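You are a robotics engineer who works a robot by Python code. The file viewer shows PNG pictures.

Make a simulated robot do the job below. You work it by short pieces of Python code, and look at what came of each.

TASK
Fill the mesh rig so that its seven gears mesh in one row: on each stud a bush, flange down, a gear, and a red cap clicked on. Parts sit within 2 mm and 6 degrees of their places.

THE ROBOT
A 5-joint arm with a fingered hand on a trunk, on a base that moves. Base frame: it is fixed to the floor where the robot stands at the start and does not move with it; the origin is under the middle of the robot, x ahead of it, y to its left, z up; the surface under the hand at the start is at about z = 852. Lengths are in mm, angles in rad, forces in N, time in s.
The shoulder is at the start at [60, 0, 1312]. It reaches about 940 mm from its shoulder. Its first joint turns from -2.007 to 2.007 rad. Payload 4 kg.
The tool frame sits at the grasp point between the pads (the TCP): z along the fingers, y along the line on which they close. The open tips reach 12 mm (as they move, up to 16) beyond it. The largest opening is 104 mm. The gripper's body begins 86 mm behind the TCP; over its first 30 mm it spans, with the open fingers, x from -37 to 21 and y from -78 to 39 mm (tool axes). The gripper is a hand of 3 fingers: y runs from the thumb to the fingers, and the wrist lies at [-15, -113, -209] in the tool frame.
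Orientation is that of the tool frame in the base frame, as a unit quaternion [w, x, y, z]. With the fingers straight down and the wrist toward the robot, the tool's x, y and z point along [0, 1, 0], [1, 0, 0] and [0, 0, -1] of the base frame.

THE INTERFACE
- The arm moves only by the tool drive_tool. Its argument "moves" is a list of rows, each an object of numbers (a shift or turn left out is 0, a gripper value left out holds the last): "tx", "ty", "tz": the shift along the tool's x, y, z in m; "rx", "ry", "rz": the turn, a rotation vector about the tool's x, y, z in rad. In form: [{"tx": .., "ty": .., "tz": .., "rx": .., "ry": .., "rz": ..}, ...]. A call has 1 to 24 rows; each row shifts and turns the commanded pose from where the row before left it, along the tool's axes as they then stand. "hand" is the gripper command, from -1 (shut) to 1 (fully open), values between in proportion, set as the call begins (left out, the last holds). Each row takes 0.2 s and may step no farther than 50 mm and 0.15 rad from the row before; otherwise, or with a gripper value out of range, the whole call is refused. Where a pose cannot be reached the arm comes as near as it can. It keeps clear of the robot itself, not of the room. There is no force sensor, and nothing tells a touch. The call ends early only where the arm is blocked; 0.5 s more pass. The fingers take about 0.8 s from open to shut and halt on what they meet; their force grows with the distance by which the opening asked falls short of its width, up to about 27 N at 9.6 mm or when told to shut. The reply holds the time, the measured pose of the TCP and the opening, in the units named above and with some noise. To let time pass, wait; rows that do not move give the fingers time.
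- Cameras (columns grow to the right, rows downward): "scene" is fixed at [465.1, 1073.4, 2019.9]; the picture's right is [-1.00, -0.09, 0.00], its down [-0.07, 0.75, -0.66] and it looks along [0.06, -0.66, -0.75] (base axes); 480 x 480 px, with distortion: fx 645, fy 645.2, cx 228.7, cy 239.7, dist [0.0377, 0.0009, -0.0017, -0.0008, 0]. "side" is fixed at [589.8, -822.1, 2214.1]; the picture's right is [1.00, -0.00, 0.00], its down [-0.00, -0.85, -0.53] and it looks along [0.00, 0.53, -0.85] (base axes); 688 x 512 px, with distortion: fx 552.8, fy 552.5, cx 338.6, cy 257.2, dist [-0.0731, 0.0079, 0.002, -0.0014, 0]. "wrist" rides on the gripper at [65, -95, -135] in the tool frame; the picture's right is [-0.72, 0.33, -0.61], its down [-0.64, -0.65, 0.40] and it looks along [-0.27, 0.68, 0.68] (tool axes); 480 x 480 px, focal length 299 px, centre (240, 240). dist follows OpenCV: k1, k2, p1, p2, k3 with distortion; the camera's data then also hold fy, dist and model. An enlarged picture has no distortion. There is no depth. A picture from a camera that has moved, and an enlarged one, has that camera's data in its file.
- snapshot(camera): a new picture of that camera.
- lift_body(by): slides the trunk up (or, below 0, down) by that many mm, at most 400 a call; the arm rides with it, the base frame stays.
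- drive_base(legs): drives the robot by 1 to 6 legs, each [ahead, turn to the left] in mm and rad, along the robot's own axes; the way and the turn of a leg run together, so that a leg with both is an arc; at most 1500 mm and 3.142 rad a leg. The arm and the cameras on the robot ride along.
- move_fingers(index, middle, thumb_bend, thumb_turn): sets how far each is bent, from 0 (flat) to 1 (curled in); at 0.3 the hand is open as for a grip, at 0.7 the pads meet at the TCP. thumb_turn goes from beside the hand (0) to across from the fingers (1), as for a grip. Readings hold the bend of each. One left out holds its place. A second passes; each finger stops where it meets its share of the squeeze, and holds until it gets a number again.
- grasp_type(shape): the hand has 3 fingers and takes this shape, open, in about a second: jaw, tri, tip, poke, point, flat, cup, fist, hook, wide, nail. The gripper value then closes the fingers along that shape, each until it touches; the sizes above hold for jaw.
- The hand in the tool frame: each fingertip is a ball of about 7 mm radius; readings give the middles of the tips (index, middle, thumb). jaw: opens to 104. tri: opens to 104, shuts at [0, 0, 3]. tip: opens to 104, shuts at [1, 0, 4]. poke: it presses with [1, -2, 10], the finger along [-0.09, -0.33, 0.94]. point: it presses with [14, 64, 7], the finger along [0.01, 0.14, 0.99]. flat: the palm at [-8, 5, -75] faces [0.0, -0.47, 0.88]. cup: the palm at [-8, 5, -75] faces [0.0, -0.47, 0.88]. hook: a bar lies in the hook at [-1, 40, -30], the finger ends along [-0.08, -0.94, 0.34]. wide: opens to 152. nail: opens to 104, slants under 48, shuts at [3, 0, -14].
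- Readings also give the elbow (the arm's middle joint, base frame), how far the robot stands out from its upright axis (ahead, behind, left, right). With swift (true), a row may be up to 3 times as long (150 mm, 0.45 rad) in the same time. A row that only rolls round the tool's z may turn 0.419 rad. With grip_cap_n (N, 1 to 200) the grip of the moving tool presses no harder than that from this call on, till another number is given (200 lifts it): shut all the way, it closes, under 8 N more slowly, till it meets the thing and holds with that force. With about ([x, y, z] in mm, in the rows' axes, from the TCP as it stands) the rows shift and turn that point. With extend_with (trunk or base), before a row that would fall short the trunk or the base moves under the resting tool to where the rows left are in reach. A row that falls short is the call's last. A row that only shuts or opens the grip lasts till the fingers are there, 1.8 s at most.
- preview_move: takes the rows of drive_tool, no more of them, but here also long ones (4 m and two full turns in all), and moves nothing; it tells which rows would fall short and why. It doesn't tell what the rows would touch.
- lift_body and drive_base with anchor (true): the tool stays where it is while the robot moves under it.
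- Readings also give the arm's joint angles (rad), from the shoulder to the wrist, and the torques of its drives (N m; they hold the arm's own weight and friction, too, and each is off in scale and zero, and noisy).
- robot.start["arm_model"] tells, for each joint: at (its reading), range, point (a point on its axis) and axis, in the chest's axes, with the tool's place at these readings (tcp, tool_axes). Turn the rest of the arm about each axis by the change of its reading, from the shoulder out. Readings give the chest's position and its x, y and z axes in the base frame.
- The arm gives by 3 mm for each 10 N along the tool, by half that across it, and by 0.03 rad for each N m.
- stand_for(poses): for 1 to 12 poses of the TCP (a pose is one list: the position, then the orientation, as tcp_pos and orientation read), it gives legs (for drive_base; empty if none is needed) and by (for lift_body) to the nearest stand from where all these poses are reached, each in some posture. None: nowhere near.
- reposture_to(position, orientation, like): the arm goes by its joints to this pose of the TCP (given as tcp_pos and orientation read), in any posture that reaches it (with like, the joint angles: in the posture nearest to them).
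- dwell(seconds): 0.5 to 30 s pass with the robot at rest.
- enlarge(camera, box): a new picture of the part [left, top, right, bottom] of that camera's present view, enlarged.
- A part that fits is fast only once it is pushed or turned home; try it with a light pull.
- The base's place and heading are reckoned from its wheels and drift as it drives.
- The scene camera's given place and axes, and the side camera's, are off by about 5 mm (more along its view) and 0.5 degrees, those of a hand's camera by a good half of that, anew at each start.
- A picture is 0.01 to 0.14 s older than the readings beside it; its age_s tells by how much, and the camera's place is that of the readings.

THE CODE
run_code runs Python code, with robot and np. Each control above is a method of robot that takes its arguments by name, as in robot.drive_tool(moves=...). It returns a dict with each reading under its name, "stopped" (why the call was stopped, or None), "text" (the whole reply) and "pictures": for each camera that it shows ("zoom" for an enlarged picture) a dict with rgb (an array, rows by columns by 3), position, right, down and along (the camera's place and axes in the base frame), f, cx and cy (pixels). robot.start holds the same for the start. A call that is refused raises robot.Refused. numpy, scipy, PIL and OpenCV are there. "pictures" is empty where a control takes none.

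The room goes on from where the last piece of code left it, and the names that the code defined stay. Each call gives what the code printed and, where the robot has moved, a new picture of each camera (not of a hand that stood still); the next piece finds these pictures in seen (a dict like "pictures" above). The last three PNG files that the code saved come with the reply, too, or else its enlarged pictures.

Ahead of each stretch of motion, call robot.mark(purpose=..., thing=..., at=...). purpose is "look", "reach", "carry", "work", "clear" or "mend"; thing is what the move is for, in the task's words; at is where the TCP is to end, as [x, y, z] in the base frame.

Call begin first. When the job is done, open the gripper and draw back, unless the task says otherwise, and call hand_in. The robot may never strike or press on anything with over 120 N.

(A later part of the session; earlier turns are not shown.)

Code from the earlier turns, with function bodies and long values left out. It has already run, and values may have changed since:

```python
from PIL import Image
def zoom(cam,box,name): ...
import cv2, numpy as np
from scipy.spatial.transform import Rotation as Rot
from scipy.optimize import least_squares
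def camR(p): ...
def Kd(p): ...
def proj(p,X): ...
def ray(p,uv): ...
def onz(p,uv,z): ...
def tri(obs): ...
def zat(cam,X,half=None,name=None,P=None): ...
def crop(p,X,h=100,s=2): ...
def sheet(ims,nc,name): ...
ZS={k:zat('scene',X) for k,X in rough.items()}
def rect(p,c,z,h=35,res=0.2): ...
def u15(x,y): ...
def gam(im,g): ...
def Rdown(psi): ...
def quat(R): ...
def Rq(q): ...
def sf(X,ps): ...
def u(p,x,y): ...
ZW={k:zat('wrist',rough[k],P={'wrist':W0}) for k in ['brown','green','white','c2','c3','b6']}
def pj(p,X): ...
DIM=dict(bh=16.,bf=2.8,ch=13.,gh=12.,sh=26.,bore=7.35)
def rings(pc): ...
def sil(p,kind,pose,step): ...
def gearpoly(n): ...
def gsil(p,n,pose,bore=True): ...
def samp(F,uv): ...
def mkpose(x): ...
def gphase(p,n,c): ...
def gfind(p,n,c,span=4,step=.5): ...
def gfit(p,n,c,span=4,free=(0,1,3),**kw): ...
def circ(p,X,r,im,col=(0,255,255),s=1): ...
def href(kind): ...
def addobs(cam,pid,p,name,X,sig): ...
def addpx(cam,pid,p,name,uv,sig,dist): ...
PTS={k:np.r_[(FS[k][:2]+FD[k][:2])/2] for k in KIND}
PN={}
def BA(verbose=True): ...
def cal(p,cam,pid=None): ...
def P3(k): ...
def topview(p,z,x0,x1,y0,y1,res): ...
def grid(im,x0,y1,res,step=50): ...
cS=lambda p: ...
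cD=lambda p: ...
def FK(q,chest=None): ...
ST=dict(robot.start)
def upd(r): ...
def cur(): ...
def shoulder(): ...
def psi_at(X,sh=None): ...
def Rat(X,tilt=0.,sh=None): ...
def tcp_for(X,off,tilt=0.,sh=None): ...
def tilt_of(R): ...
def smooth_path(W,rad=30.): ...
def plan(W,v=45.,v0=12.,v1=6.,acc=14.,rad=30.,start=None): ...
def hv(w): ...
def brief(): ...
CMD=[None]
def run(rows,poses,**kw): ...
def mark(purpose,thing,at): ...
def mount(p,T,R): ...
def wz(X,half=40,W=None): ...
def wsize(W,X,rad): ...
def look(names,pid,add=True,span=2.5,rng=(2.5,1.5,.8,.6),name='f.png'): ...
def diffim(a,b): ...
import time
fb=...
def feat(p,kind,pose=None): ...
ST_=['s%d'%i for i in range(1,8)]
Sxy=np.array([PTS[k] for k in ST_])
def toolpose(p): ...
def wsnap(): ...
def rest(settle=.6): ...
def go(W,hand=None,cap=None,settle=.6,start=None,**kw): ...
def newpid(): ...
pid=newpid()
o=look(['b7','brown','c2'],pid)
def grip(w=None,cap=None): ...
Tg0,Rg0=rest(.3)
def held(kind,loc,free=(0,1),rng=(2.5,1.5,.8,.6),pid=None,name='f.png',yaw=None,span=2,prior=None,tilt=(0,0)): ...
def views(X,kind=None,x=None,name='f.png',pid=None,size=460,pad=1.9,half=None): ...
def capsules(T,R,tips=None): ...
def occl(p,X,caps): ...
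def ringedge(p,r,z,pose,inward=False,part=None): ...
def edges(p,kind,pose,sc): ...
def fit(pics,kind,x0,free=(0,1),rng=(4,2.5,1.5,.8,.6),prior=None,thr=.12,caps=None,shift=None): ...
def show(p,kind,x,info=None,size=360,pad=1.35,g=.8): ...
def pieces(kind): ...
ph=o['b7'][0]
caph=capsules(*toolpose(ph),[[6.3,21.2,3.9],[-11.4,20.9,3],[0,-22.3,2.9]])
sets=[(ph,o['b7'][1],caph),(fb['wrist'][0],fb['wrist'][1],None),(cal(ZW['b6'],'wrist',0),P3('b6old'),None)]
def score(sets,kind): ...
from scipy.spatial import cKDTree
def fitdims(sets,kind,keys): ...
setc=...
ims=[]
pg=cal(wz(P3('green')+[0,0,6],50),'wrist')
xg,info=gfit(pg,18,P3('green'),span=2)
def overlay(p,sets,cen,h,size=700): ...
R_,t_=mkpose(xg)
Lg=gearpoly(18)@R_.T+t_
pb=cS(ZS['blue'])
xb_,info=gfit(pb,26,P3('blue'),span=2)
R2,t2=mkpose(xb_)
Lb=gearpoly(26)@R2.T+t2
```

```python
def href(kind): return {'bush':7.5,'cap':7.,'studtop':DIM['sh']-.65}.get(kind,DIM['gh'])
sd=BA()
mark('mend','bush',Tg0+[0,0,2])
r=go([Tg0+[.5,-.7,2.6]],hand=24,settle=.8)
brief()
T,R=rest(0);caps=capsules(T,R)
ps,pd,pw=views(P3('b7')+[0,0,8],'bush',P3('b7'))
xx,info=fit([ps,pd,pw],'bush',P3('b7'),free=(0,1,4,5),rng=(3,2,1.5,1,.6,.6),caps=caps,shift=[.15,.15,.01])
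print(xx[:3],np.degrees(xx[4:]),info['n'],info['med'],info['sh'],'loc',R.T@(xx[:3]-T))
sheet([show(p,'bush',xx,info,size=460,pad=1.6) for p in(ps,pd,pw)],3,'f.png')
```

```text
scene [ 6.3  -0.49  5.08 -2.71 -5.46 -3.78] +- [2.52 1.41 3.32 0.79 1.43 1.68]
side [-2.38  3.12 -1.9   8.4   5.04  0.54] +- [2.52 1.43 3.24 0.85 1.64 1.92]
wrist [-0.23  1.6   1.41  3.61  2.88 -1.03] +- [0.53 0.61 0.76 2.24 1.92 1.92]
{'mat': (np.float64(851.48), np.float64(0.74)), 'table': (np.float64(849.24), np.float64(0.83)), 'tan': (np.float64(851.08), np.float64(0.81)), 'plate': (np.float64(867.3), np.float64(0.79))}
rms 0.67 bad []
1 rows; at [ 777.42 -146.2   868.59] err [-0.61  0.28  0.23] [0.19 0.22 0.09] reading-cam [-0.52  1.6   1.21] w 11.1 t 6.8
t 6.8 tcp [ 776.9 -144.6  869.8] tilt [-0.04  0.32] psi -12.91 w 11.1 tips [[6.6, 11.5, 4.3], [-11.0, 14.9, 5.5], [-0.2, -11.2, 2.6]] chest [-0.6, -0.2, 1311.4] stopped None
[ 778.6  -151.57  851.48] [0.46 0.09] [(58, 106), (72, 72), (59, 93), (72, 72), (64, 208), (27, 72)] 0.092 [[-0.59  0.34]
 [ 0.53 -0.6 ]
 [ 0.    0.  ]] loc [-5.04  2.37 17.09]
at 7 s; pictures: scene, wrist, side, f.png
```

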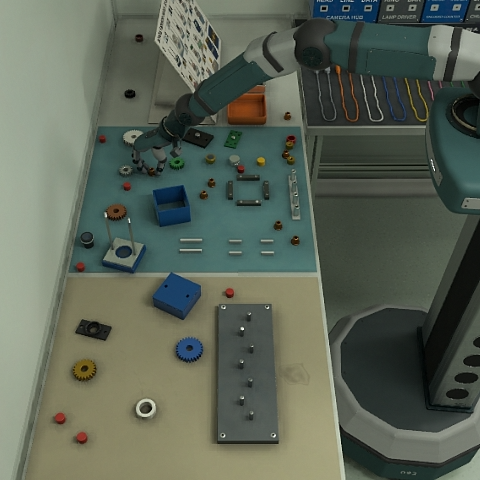

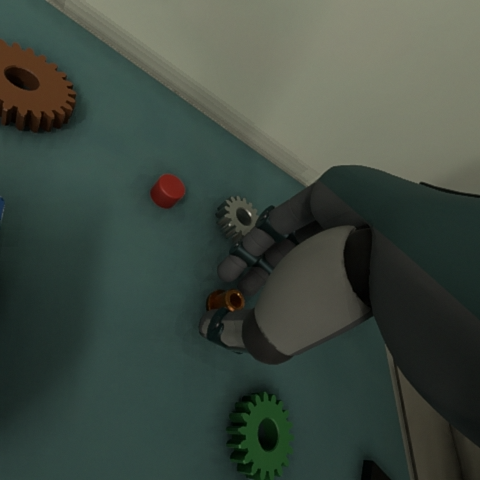

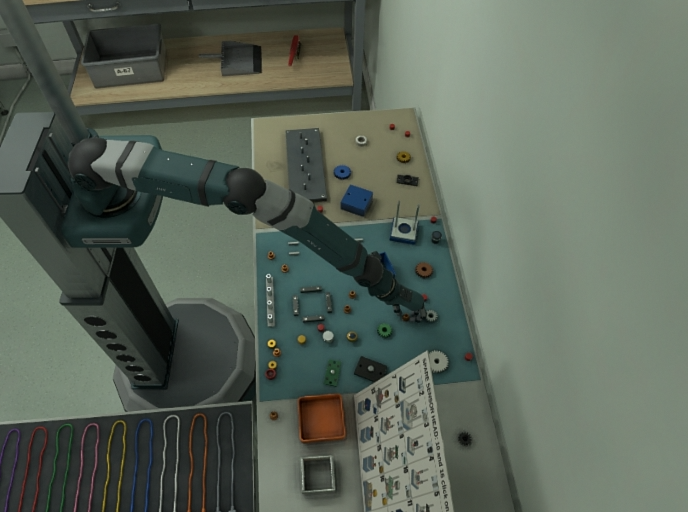

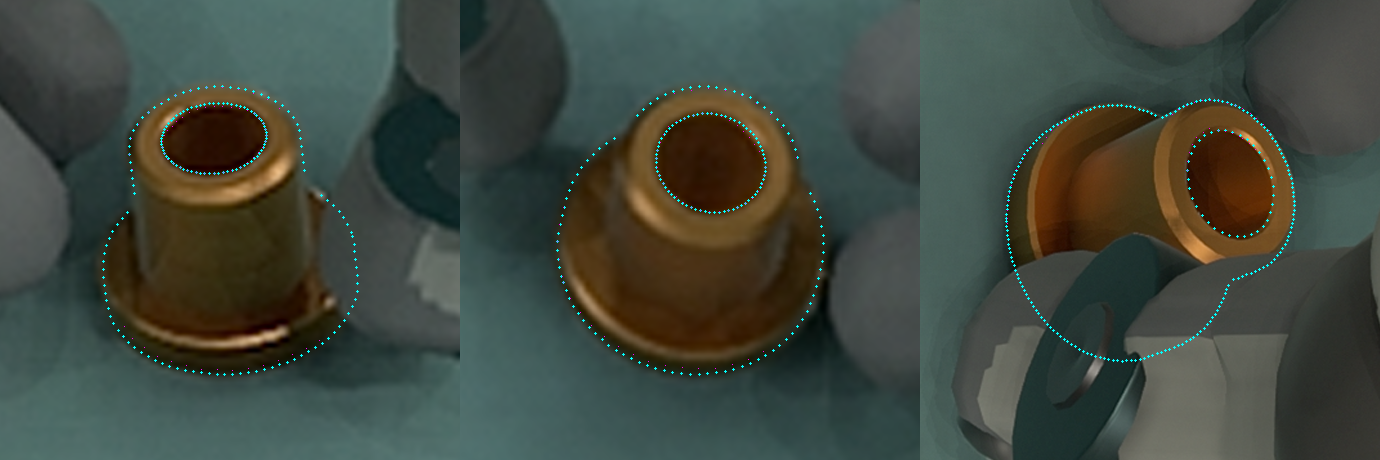

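```python
xb=xx[:3].copy();OFFB=np.array([-1.8,1.3,0])
Tg=tcp_for(xb+[0,0,17.],OFFB)
r=go([Tg],settle=.5)
grip(4.)
time.sleep(.5)
def inhand(kind,x0,free=(0,1,2,4,5),rng=(2,1.5,1,.6,.6),prior=None,pid=None,shift=(.15,.15,.01),use=(0,1,2),name='f.png',pad=1.6):
    T,R=rest(0);caps=capsules(T,R);x0=np.r_[x0,np.zeros(6-len(x0))];X=x0[:3]+[0,0,7]
    W=wsnap();pp=[cS(zat('scene',X)),cD(zat('side',X)),cal(wz(X,wsize(W,X,20 if isinstance(kind,str) else kind+6),W),'wrist',pid)]
    xx,info=fit([pp[i] for i in use],kind,x0,free=free,rng=rng,caps=caps,shift=[shift[i] for i in use],prior=prior)
    loc=R.T@(xx[:3]-T);ax=R.T@mkpose(xx)[0][:,2]
    print('world',xx[:3],'ang',np.degrees(xx[3:]),'loc',loc,'axis(tool)',np.degrees(ax[:2]),info['n'],info['med'],info['sh'].ravel())
    sheet([show(p,kind,xx,info,size=460,pad=pad) for p in pp],3,name);return xx,loc,ax,pp
xx,loc,ax,pp=inhand('bush',xb,prior={2:(xb[2],.15)})
```

```text
1 rows; at [ 777.55 -148.11  868.96] err [-0.19  1.42  0.48] [-0.02  0.11  0.1 ] reading-cam [-1.35  0.61 -0.26] w 25.5 t 7.6
grip w 8.2 [0.69, 0.69, 0.66, 1.0] [[6.1, 9.4, 4.3], [-11.1, 8.4, 4.4], [0.1, -10.8, 2.4]] t 9.1 None
world [ 778.04 -151.08  851.48] ang [0.   1.09 0.45] loc [-2.59  1.14 17.38] axis(tool) [-0.87  0.6 ] [(55, 107), (54, 72), (45, 92), (61, 72), (62, 208), (30, 72)] 0.096 [-0.04 -0.61 -0.03  0.05 -0.   -0.51]
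at 9 s; pictures: scene, wrist, side, f.png
```

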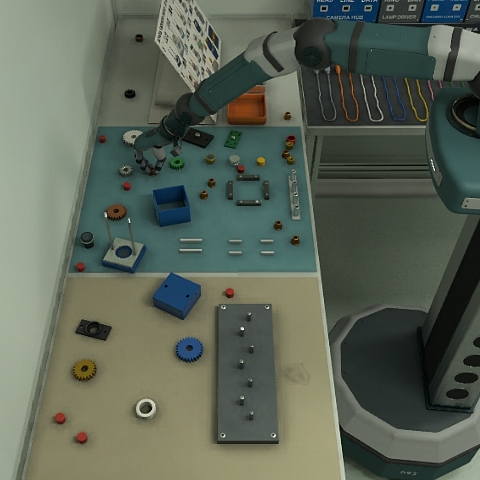

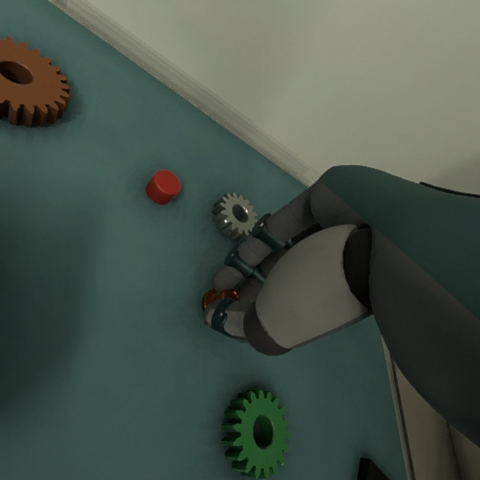

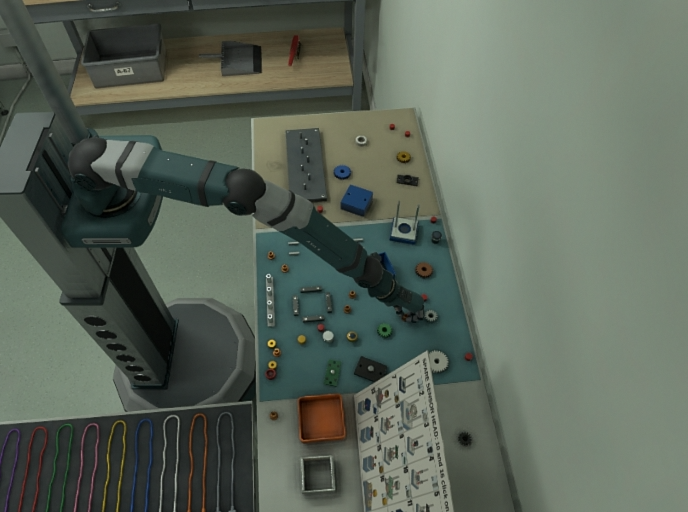

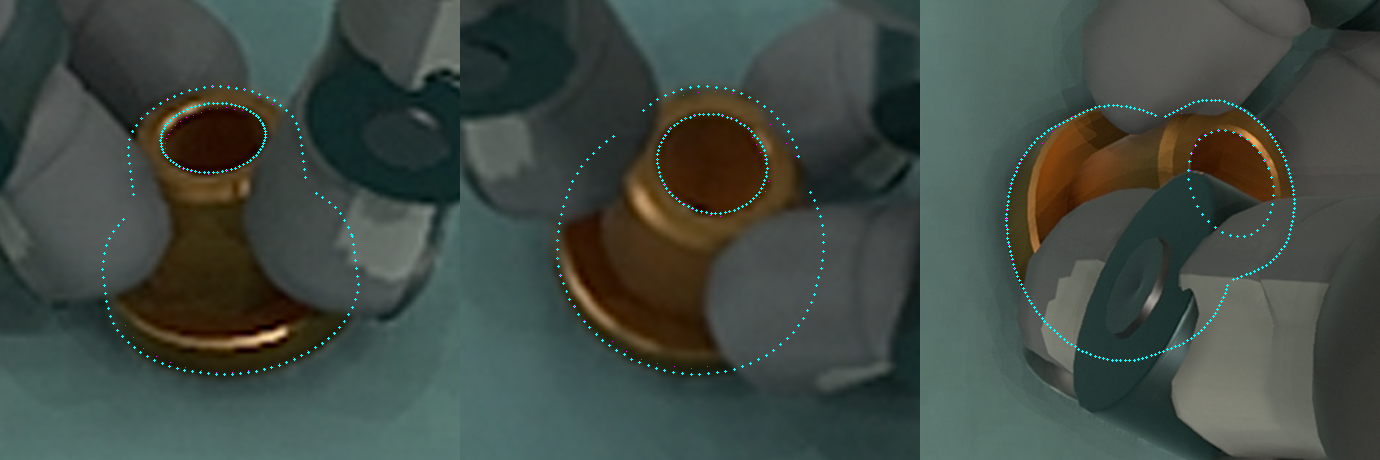

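```python
src=r'''
def fit(pics,kind,x0,free=(0,1),rng=(4,2.5,1.5,.8,.6),prior=None,thr=.12,caps=None,shift=None):
    """shift: sigma (mm) of a free picture shift per view (for cameras that are slightly off)"""
    if isinstance(pics,dict): pics=[pics]
    x=np.r_[np.array(x0,float),np.zeros(6-len(x0))];free=list(free);nf=len(free);sh=np.zeros((len(pics),2))
    for rg in rng:
        pose=mkpose(x);obs=[]
        for ip,p in enumerate(pics):
            sc=p['f']/((pose[1]-p['position'])@np.array(p['along']))
            for L,n,F in edges(p,kind,pose,sc):
                Xw=L@pose[0].T+pose[1]
                q=pj(p,Xw)+sh[ip]*sc;w=max(1.,.15*sc);k=max(rg*sc,2.5);s=np.arange(-k,k+.01,.25)
                U=q[:,None]+s[None,:,None]*n[:,None]
                g=samp(F,U-w*n[:,None])-samp(F,U+w*n[:,None]);gw=g*(1-.3*(s/k)**2)
                j=gw.argmax(1);gm=g[np.arange(len(j)),j]
                ww=np.clip(g-.7*gm[:,None],0,None)*(np.abs(s[None]-s[j][:,None])<2*w+1);so=(ww*s).sum(1)/(ww.sum(1)+1e-9)
                H,W=F.shape;ok=(gm>thr)&(j>0)&(j<len(s)-1)&(q>3).all(1)&(q[:,0]<W-4)&(q[:,1]<H-4)
                if caps: ok&=~occl(p,Xw,caps)
                obs.append((p,L[ok],n[ok],(q+so[:,None]*n)[ok],sc,np.sqrt(np.clip(gm[ok],0,.6)/.6),len(ok),ip))
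        fs=max(.12,rg*.2)
        def res(v,raw=False):
            y=x.copy();y[free]=v[:nf];R,t=mkpose(y);s2=v[nf:].reshape(-1,2) if shift else sh
            r=np.concatenate([((pj(p,L@R.T+t)+s2[ip]*sc-e)*n).sum(1)/sc*wt for p,L,n,e,sc,wt,_,ip in obs if len(L)]+[np.zeros(1)])
            if raw: return r
            r=[np.sign(r)*fs*np.sqrt(np.log1p((r/fs)**2))/.35]
            if prior: r.append(np.array([(y[i]-m)/sg for i,(m,sg) in prior.items()]))
            if shift: r.append((s2/np.array(shift)[:,None]).ravel())
            r.append((v[:nf]-x[free])*1e-2)
            return np.concatenate(r)
        v0=np.r_[x[free],sh.ravel()] if shift else x[free]
        so=least_squares(res,v0,x_scale=[1 if i<3 else .05 for i in free]+[1]*(len(v0)-nf));x[free]=so.x[:nf]
        if shift: sh=so.x[nf:].reshape(-1,2)
    r=res(so.x,True);sd=np.sqrt(np.diag(np.linalg.pinv(so.jac.T@so.jac)))[:nf]
    info=dict(n=[(len(o[1]),o[6]) for o in obs],med=round(float(np.median(np.abs(r))),3),obs=obs,sh=sh,sd=sd)
    return x,info
'''
exec(src)
xx,loc,ax,pp=inhand('bush',xb,prior={2:(xb[2],.4)},shift=(.6,.6,.03),name='g.png')
T,R=rest(0)
Ts=tcp_for(P3('s1')+[0,0,26+20],loc)
mark('carry','bush',tcp_for(P3('s1'),loc))
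r=go([[T[0],T[1],950],[Ts[0],Ts[1],955],Ts],rad=45)
brief()
```

```text
world [ 778.4  -150.85  851.65] ang [0.   1.29 0.47] loc [-2.28  1.44 17.21] axis(tool) [-1.05  0.67] [(53, 107), (58, 72), (43, 92), (66, 72), (61, 209), (31, 72)] 0.094 [ 0.36 -0.56 -0.41  0.29 -0.   -0.  ]
17 rows; at [493.16 295.95 925.57] err [ 3.86  0.49 -4.93] [ 0.23 -0.16 -0.26] reading-cam [-1.06  0.75  1.33] w 8.6 t 13.0
t 13.0 tcp [492.1 296.7 926.9] tilt [-0.4  -0.22] psi 33.03 w 8.6 tips [[5.7, 7.9, 2.7], [-11.1, 8.7, 3.3], [0.1, -10.8, 2.4]] chest [-0.7, -0.0, 1311.5] stopped None
at 13 s; pictures: scene, wrist, side, g.png
```

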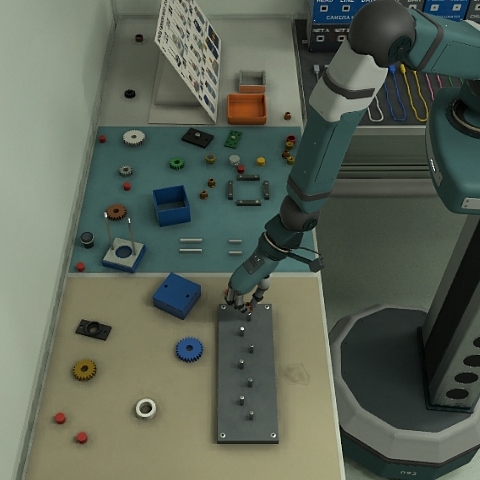

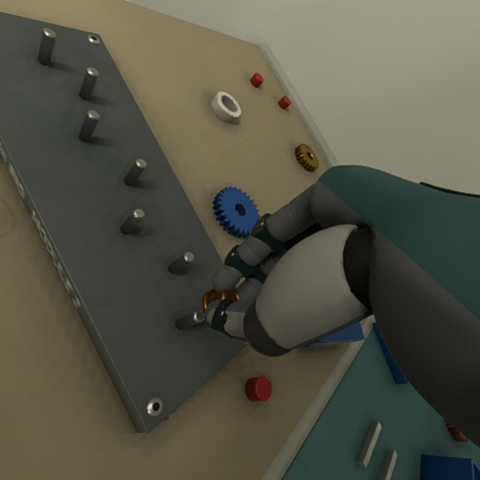

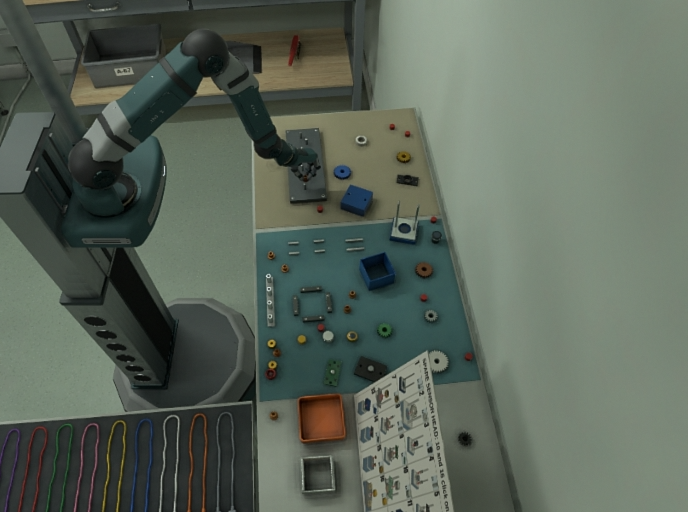

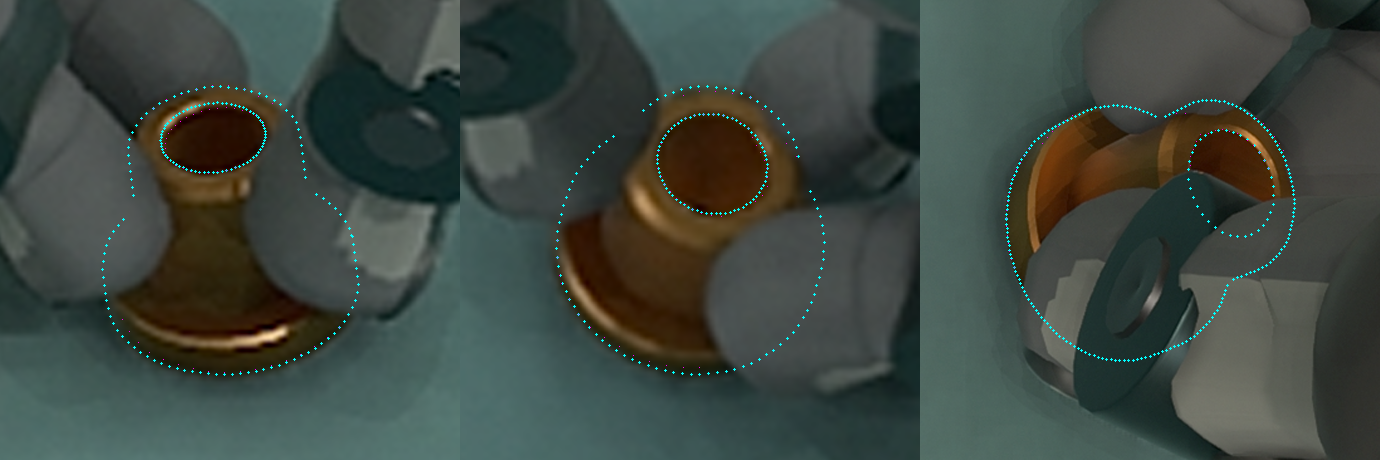

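```python
for row in [{'tx':0.},{'ty':.2},{'ty':1.},{'tz':-1.},{'tx':1.}]:
    print(row,robot.preview_move(moves=[row])['text'])
T,R=rest(0);print(T,np.array(ST['fingertips'])@R.T+T)
W=wsnap();ims=[]
for k in ST_[:6]:
    p=cal(wz(P3(k)+[0,0,14],40,W),'wrist');ims.append(show(p,'studtop',P3(k),size=460,pad=5))
sheet(ims,3,'f.png')
```

```text
{'tx': 0.0} every row is in reach
fingertips at the last pose, as now bent (base frame): [[495.0, 307.0, 924.0], [505.0, 293.0, 924.0], [482.0, 291.0, 925.0]]
{'ty': 0.2} every row is in reach
fingertips at the last pose, as now bent (base frame): [[664.0, 414.0, 923.0], [674.0, 401.0, 923.0], [651.0, 399.0, 924.0]]
{'ty': 1.0} would fall short: row 1 (row 1: the arm is stretched; short by 733.0 mm and 0.0 rad; no clear posture reaches the last pose from here; with extend_with the robot looks for a place from which the rows are in reach)
fingertips at the last pose, as now bent (base frame): [[1338.0, 845.0, 920.0], [1348.0, 832.0, 920.0], [1325.0, 830.0, 921.0]]
{'tz': -1.0} would fall short: row 1 (row 1: the arm is stretched; short by 267.0 mm and 0.017 rad; no clear posture reaches the last pose from here; with extend_with the robot looks for a place from which the rows are in reach)
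fingertips at the last pose, as now bent (base frame): [[496.0, 314.0, 1924.0], [506.0, 300.0, 1924.0], [483.0, 299.0, 1925.0]]
{'tx': 1.0} would fall short: row 1 (row 1: the arm can't take that pose from this posture; short by 982.0 mm and 0.035 rad; no clear posture reaches the last pose from here; with extend_with the robot looks for a place from which the rows are in reach)
fingertips at the last pose, as now bent (base frame): [[-44.0, 1149.0, 919.0], [-34.0, 1135.0, 919.0], [-56.0, 1134.0, 920.0]]
[493.16 295.95 925.57] [[496.65 305.03 922.81]
 [506.5  291.39 922.26]
 [484.05 290.13 923.23]]
at 13 s; pictures: scene, wrist, side, f.png
```

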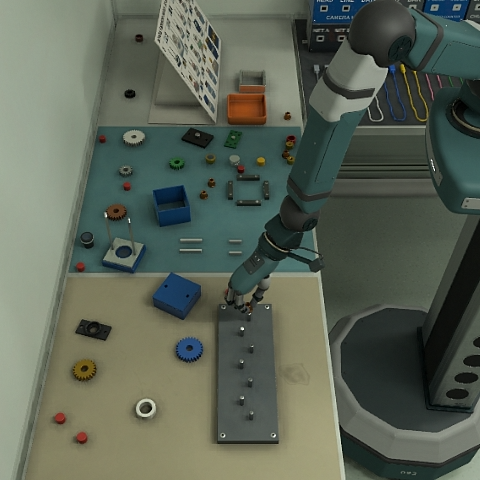

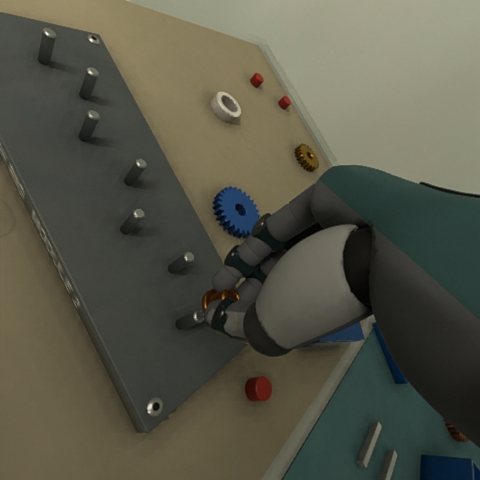

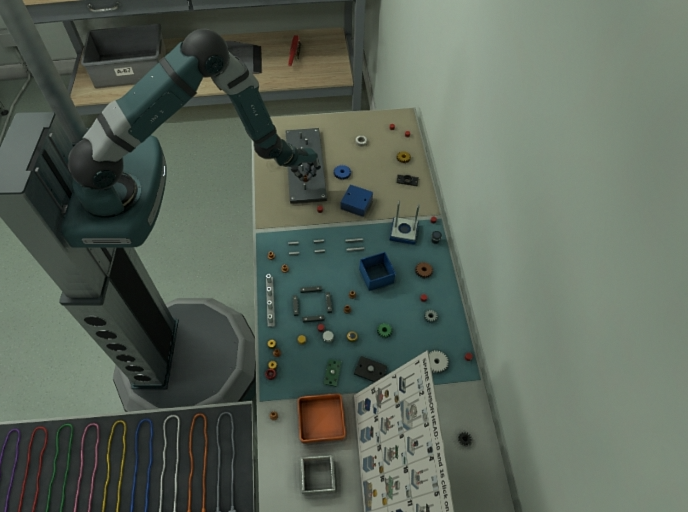

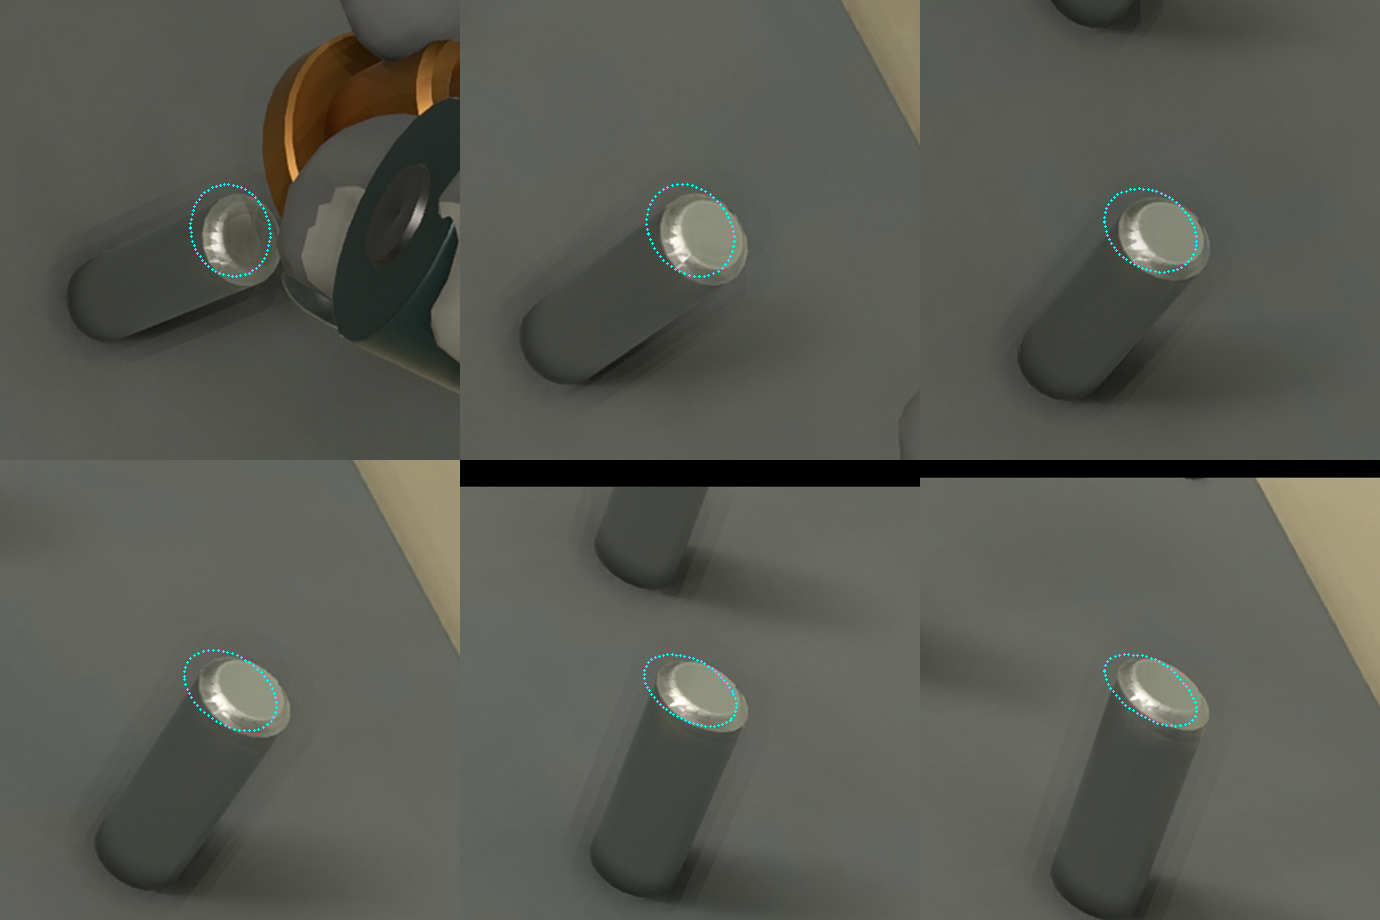

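```python
src=r'''
def getcmd():
    key='fingertips at the last pose, as now bent (base frame)';A=[];Y=[];tips=np.array(ST['fingertips'])
    for d in [(0,0,0),(3.001,0,0),(-3.0013,0,0),(0,3.0007,0),(0,-3.0002,0),(0,0,3.0005),(0,0,-3.0009)]:
        F=np.array(robot.preview_move(moves=[dict(tx=d[0],ty=d[1],tz=d[2])])[key]);A.append(np.array(d)*1000+tips.mean(0));Y.append(F.mean(0))
    A=np.array(A);Y=np.array(Y);u,s,vt=np.linalg.svd((Y-Y.mean(0)).T@(A-A.mean(0)));R=u@vt
    CMD[0]=(Y.mean(0)-R@A.mean(0),R);return CMD[0]
BIAS=[np.zeros(3)]
def go(W,hand=None,cap=None,settle=.6,rel=False,**kw):
    """W: wanted real TCP waypoints. rel: keep the present offset between command and arm"""
    if CMD[0] is None: getcmd()
    b=CMD[0][0]-rest(0)[0] if rel else BIAS[0]
    W2=[np.r_[np.array(w[:3],float)+b,w[3] if len(w)>3 else TILT[0]] for w in W]
    rows,poses=plan(W2,start=CMD[0],**kw);a={};TILT[0]=W2[-1][3]
    if hand is not None: a['hand']=hv(hand)
    if cap is not None: a['grip_cap_n']=cap
    r=run(rows,poses,**a);T,R=rest(settle)
    print(len(rows),'rows; at',T,'err',T-W[-1][:3],np.degrees(Rot.from_matrix(poses[-1][1].T@R).as_rotvec()),'cmd-real',poses[-1][0]-T,'read-real',cur()[0]-T,'w',ST['width'],'t',ST['time_s']);return r
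TILT=[0.]
def studs(names,pid,add=True,name='g.png',caps=None,rng=(2,1.2,.7,.5)):
    W=wsnap();Wc=cal(W,'wrist');ims=[];out={}
    for k in names:
        X=P3(k)+[0,0,25];uv=pj(Wc,X)[0]
        if (uv<12).any() or (uv>468).any(): continue
        p=cal(wz(X,40,W),'wrist');x,info=fit(p,'studtop',P3(k),rng=rng,caps=caps)
        ok=info['n'][0][0]>.6*info['n'][0][1] and info['med']<.15
        print(k,x[:2]-PTS[k],info['n'],info['med'],ok);ims.append(show(p,'studtop',x,info,size=200,pad=1.8))
        if ok:
            out[k]=x[:3]
            if add: addobs('wrist',pid,p,k,x[:3]+[0,0,href('studtop')],.1)
    if ims: sheet(ims,7,name)
    return out
'''
exec(src)
print(getcmd()[0],CMD[0][1],CMD[0][0]-T,np.degrees(Rot.from_matrix(CMD[0][1].T@R).as_rotvec()))
pid=newpid()
so=studs(ST_,pid,caps=capsules(T,R))
o=look(['blue','c5','yellow','c6','c7'],pid,name='t.png',span=3,rng=(3,2,1.2,.8,.6))
sd=BA();print(PN[pid]);Sxy=np.array([PTS[k] for k in ST_]);print(Sxy,np.linalg.norm(np.diff(Sxy,axis=0),axis=1))
xx,loc,ax,pp=inhand('bush',T+R@loc,prior={2:((T+R@loc)[2],1.)},shift=(.4,.4,.03),pid=pid)
```

```text
Traceback (most recent call last):
  File "code38", line 36, in <module>
    print(getcmd()[0],CMD[0][1],CMD[0][0]-T,np.degrees(Rot.from_matrix(CMD[0][1].T@R).as_rotvec()))
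          ~~~~~~^^
Refused: 3.001 is not a number from -1.5 to 1.5
at 13 s; pictures: scene, wrist, side
```

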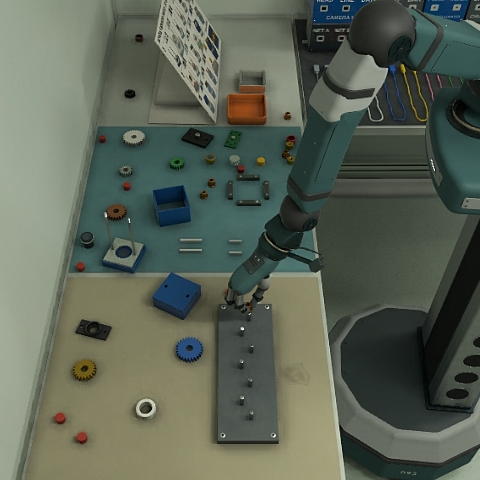

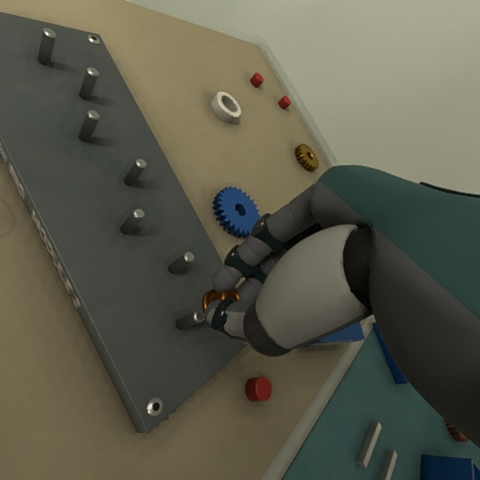

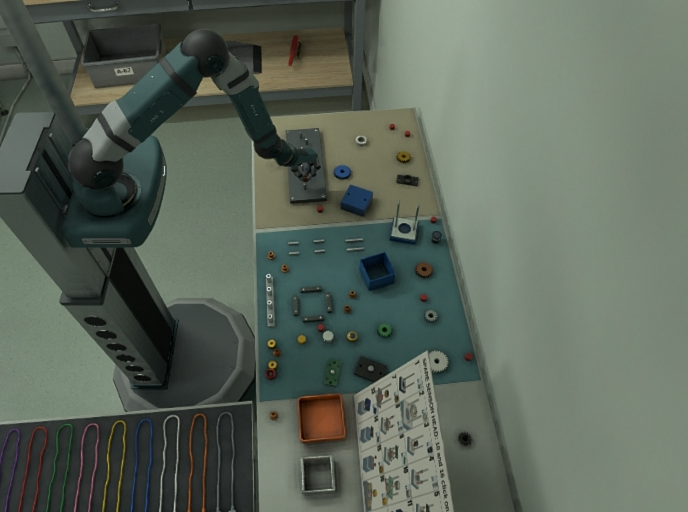

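```python
def getcmd():
    key='fingertips at the last pose, as now bent (base frame)';A=[];Y=[];tips=np.array(ST['fingertips'])
    for d in [(0,0,0),(1.4991,0,0),(-1.4983,0,0),(0,1.4997,0),(0,-1.4992,0),(0,0,1.4995),(0,0,-1.4989)]:
        F=np.array(robot.preview_move(moves=[dict(tx=d[0],ty=d[1],tz=d[2])])[key]);A.append(np.array(d)*1000+tips.mean(0));Y.append(F.mean(0))
    A=np.array(A);Y=np.array(Y);u,s,vt=np.linalg.svd((Y-Y.mean(0)).T@(A-A.mean(0)));R=u@vt
    CMD[0]=(Y.mean(0)-R@A.mean(0),R);return CMD[0]
print(getcmd()[0],CMD[0][1],CMD[0][0]-T,np.degrees(Rot.from_matrix(CMD[0][1].T@R).as_rotvec()))
pid=newpid()
so=studs(ST_,pid,caps=capsules(T,R))
o=look(['blue','c5','yellow','c6','c7'],pid,name='t.png',span=3,rng=(3,2,1.2,.8,.6))
sd=BA();print(PN[pid]);Sxy=np.array([PTS[k] for k in ST_]);print(Sxy,np.linalg.norm(np.diff(Sxy,axis=0),axis=1))
xx,loc,ax,pp=inhand('bush',T+R@loc,prior={2:((T+R@loc)[2],1.)},shift=(.4,.4,.03),pid=pid)
```

```text
[491.47 297.43 927.36] [[-0.54  0.84 -0.  ]
 [ 0.84  0.54 -0.01]
 [-0.01 -0.   -1.  ]] [-1.69  1.47  1.79] [ 0.04  0.16 -0.51]
s1 [ 0.56 -1.19] [(55, 73)] 0.033 True
s2 [ 0.85 -1.02] [(71, 71)] 0.051 True
s3 [ 0.91 -0.94] [(73, 73)] 0.034 True
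s4 [ 1.08 -0.65] [(71, 71)] 0.055 True
s5 [ 0.91 -0.53] [(73, 74)] 0.056 True
s6 [ 1.16 -0.15] [(73, 74)] 0.066 True
s7 [0.94 0.02] [(78, 78)] 0.053 True
blue [610.   371.18 851.08] 2.8 d [ 1.   -0.69] [(285, 332)] 0.129
c5 [539.71 219.43 851.08] 0.0 d [ 0.23 -0.74] [(205, 205)] 0.057
yellow [816.1  438.42 851.08] 6.3 d [ 2.84 -0.31] [(276, 282)] 0.136
c6 [837.21 546.33 851.08] 0.0 d [3.21 0.49] [(164, 164)] 0.074
c7 [786.16 580.73 851.08] 0.0 d [2.9  0.68] [(177, 177)] 0.063
scene [ 6.17 -1.3   8.41 -2.89 -5.56 -4.29] +- [1.55 1.25 1.89 0.78 0.89 0.94]
side [-1.82  3.4   1.17  8.51  4.85  0.15] +- [1.94 1.31 1.78 0.79 1.23 1.03]
wrist [-0.16  1.25  1.69  2.38  2.25 -2.25] +- [0.43 0.49 0.69 1.54 1.19 1.17]
{'mat': (np.float64(851.74), np.float64(0.67)), 'table': (np.float64(849.47), np.float64(0.76)), 'tan': (np.float64(851.35), np.float64(0.71)), 'plate': (np.float64(867.62), np.float64(0.69))}
rms 0.67 bad []
[-0.1  -0.03  0.02 -0.65 -0.3  -1.  ]
[[492.04 293.22]
 [503.77 332.57]
 [480.74 370.12]
 [498.21 408.37]
 [477.89 447.45]
 [491.22 487.27]
 [470.89 515.8 ]] [41.06 44.06 42.05 44.05 41.99 35.04]
world [494.83 294.8  908.9 ] ang [ 0.   -0.8   2.86] loc [-1.84  0.86 16.67] axis(tool) [-1.05  2.52] [(46, 131), (49, 72), (46, 88), (60, 72), (58, 208), (26, 72)] 0.082 [ 0.03 -0.01  0.08 -0.08 -0.    0.  ]
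at 13 s; pictures: scene, wrist, side, g.png, t.png, f.png
```

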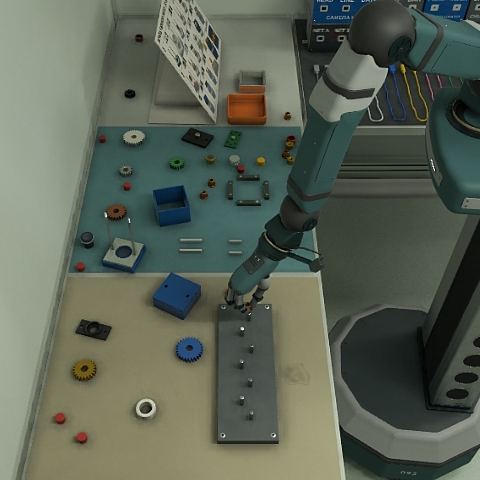

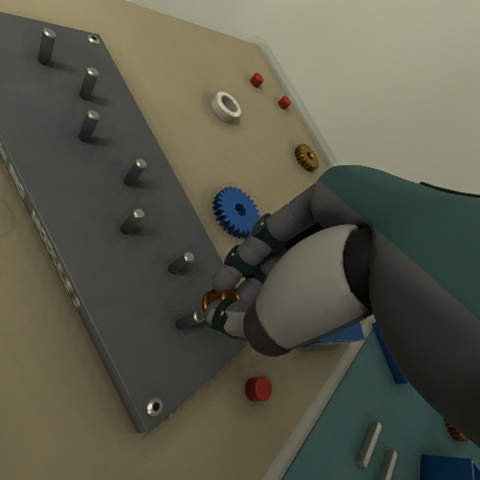

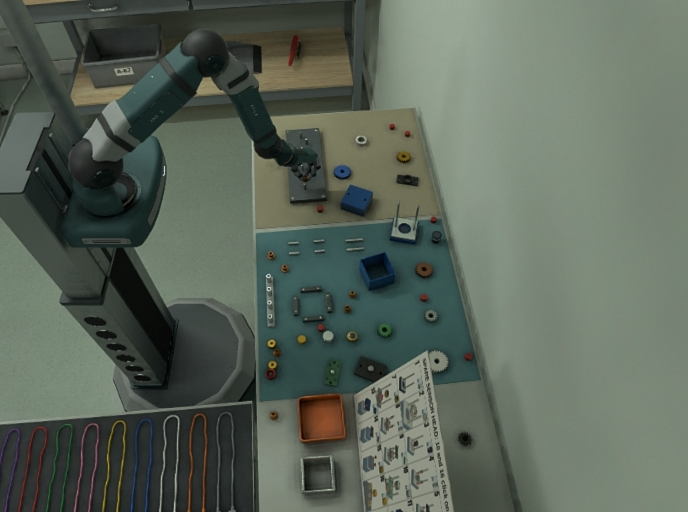

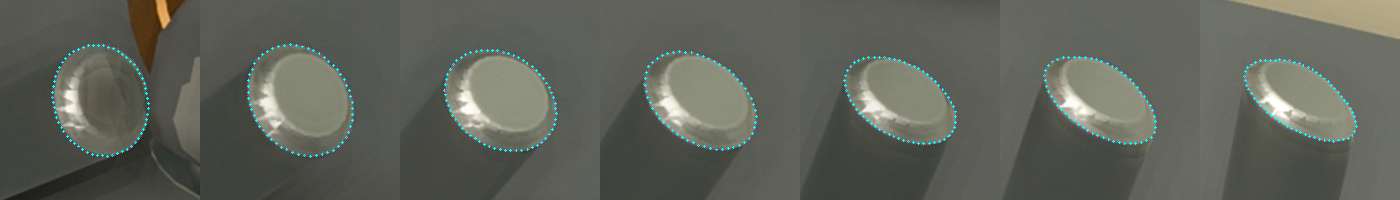

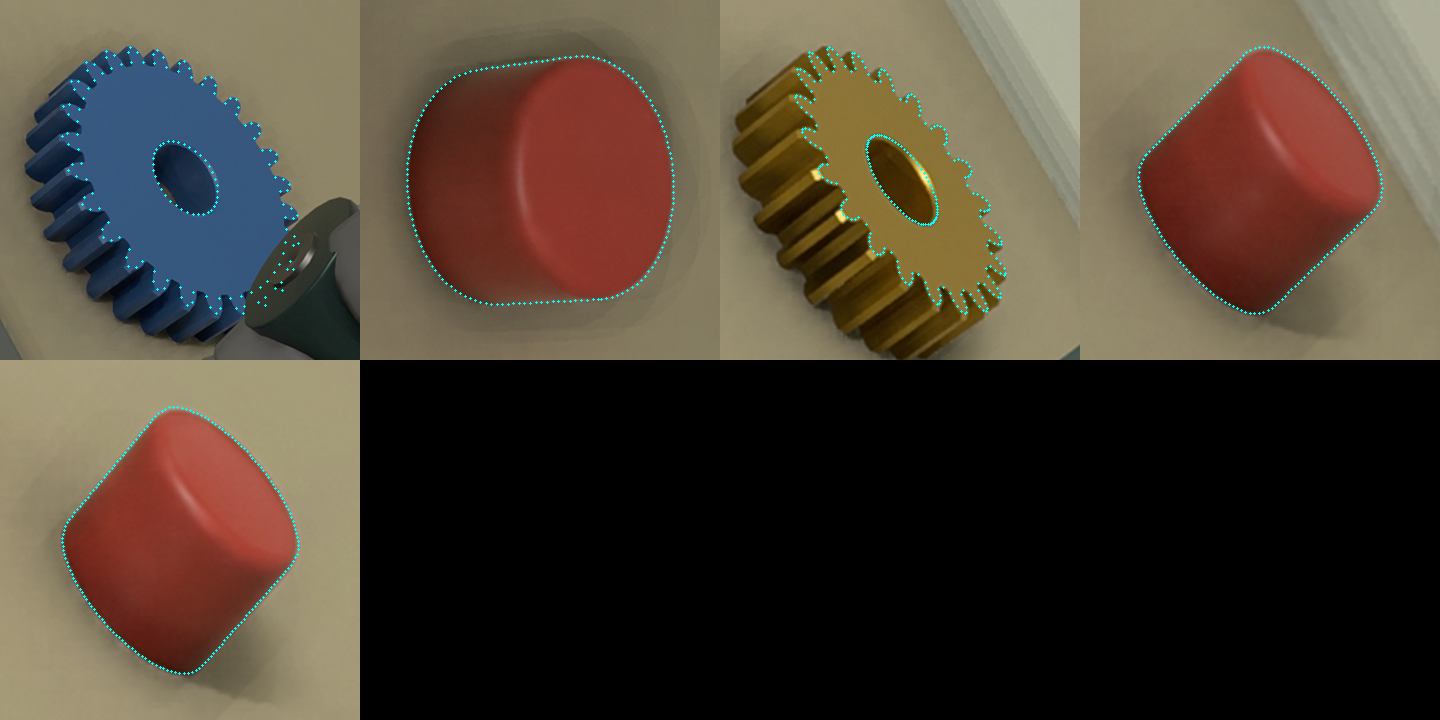

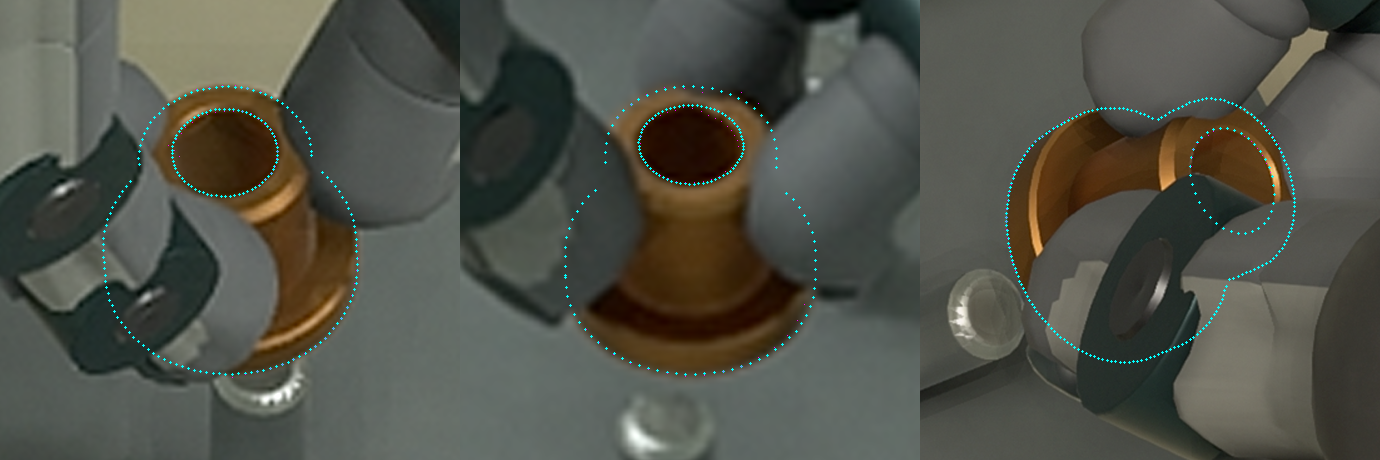

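```python
tl=np.radians(2.3)
Ts=tcp_for(P3('s1')+[0,0,26+3],loc,tl)
r=go([np.r_[Ts,tl]],rel=True,v=12,v0=6,v1=4)
T,R=rest(0)
xx,loc,ax,pp=inhand('bush',T+R@loc,prior={2:((T+R@loc)[2],1.)},shift=(.2,.2,.2))
print('off',xx[:3]-P3('s1'))
```

```text
3 rows; at [487.72 295.83 913.3 ] err [-2.04  1.89  0.05] [ 0.32 -0.05 -0.23] cmd-real [ 0.35 -0.41  1.73] read-real [ 0.88 -1.13  0.2 ] w 8.6 t 14.1
world [490.19 294.57 896.51] ang [0.   1.78 0.43] loc [-2.38  0.8  16.83] axis(tool) [-1.79  1.36] [(45, 131), (53, 72), (48, 86), (57, 72), (56, 208), (20, 72)] 0.125 [ 0.08 -0.29  0.07  0.33 -0.2  -0.45]
off [-1.85  1.36 28.89]
at 14 s; pictures: scene, wrist, side, f.png
```

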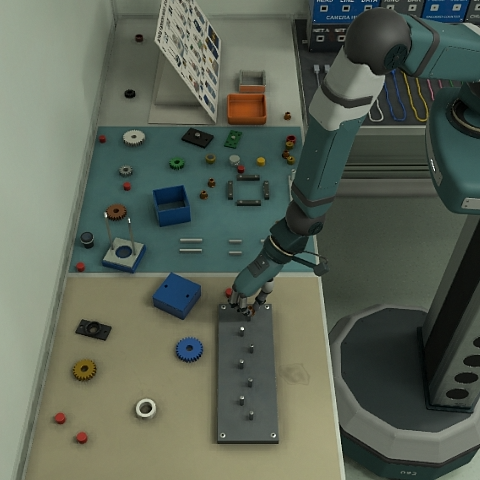

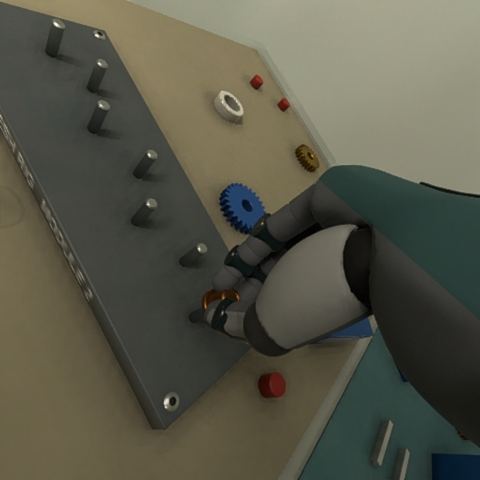

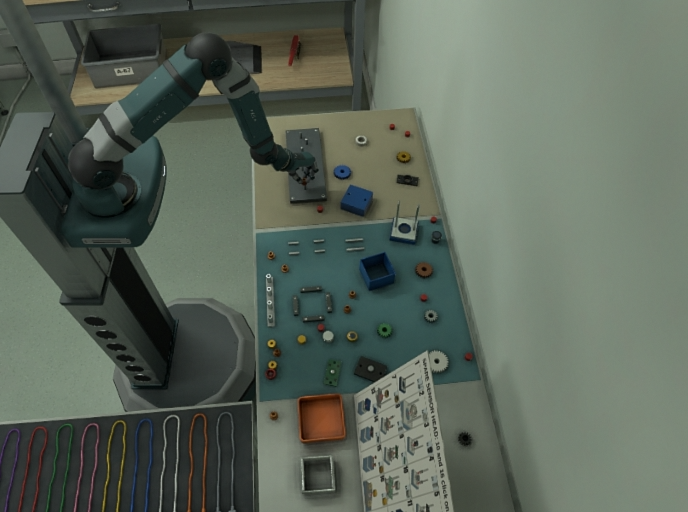

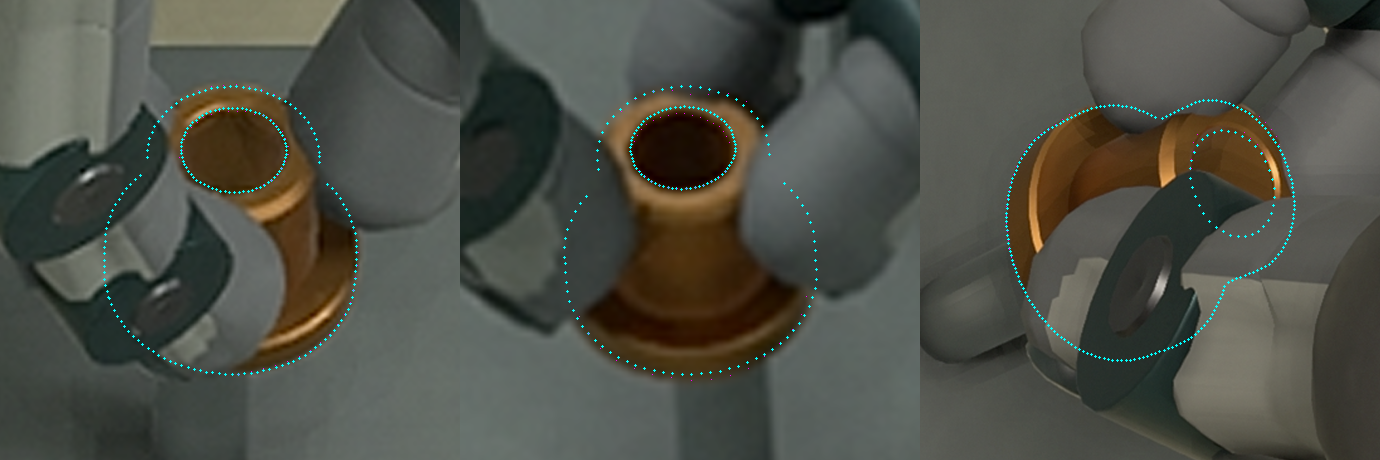

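```python
BIAS[0]=np.array([.3,-.4,1.7])
loc=np.array([-2.0,.85,16.75])
Ts=tcp_for(P3('s1')+[0,0,26+1.5],loc,tl)
r=go([np.r_[Ts,tl]],rel=True,v=6,v0=4,v1=4)
T,R=rest(0)
xx,loc2,ax,pp=inhand('bush',T+R@loc,prior={2:((T+R@loc)[2],1.)},shift=(.2,.2,.2),rng=(1.2,1,.8,.6,.6),pad=2)
print('off',xx[:3]-P3('s1'),T+R@loc-P3('s1'))
```

```text
1 rows; at [490.83 293.55 911.75] err [ 1.15 -0.53 -0.07] [ 0.38  0.17 -0.06] cmd-real [-0.8   0.12  1.8 ] read-real [-0.33  0.35  0.95] w 8.6 t 14.7
world [493.16 292.45 894.99] ang [0.   1.22 1.05] loc [-2.23  0.81 16.8 ] axis(tool) [-1.43  2.15] [(47, 131), (51, 72), (46, 86), (56, 72), (58, 209), (25, 72)] 0.072 [ 0.04 -0.19 -0.01  0.29 -0.1  -0.37]
off [ 1.13 -0.77 27.36] [ 1.04 -0.55 27.41]
at 15 s; pictures: scene, wrist, side, f.png
```

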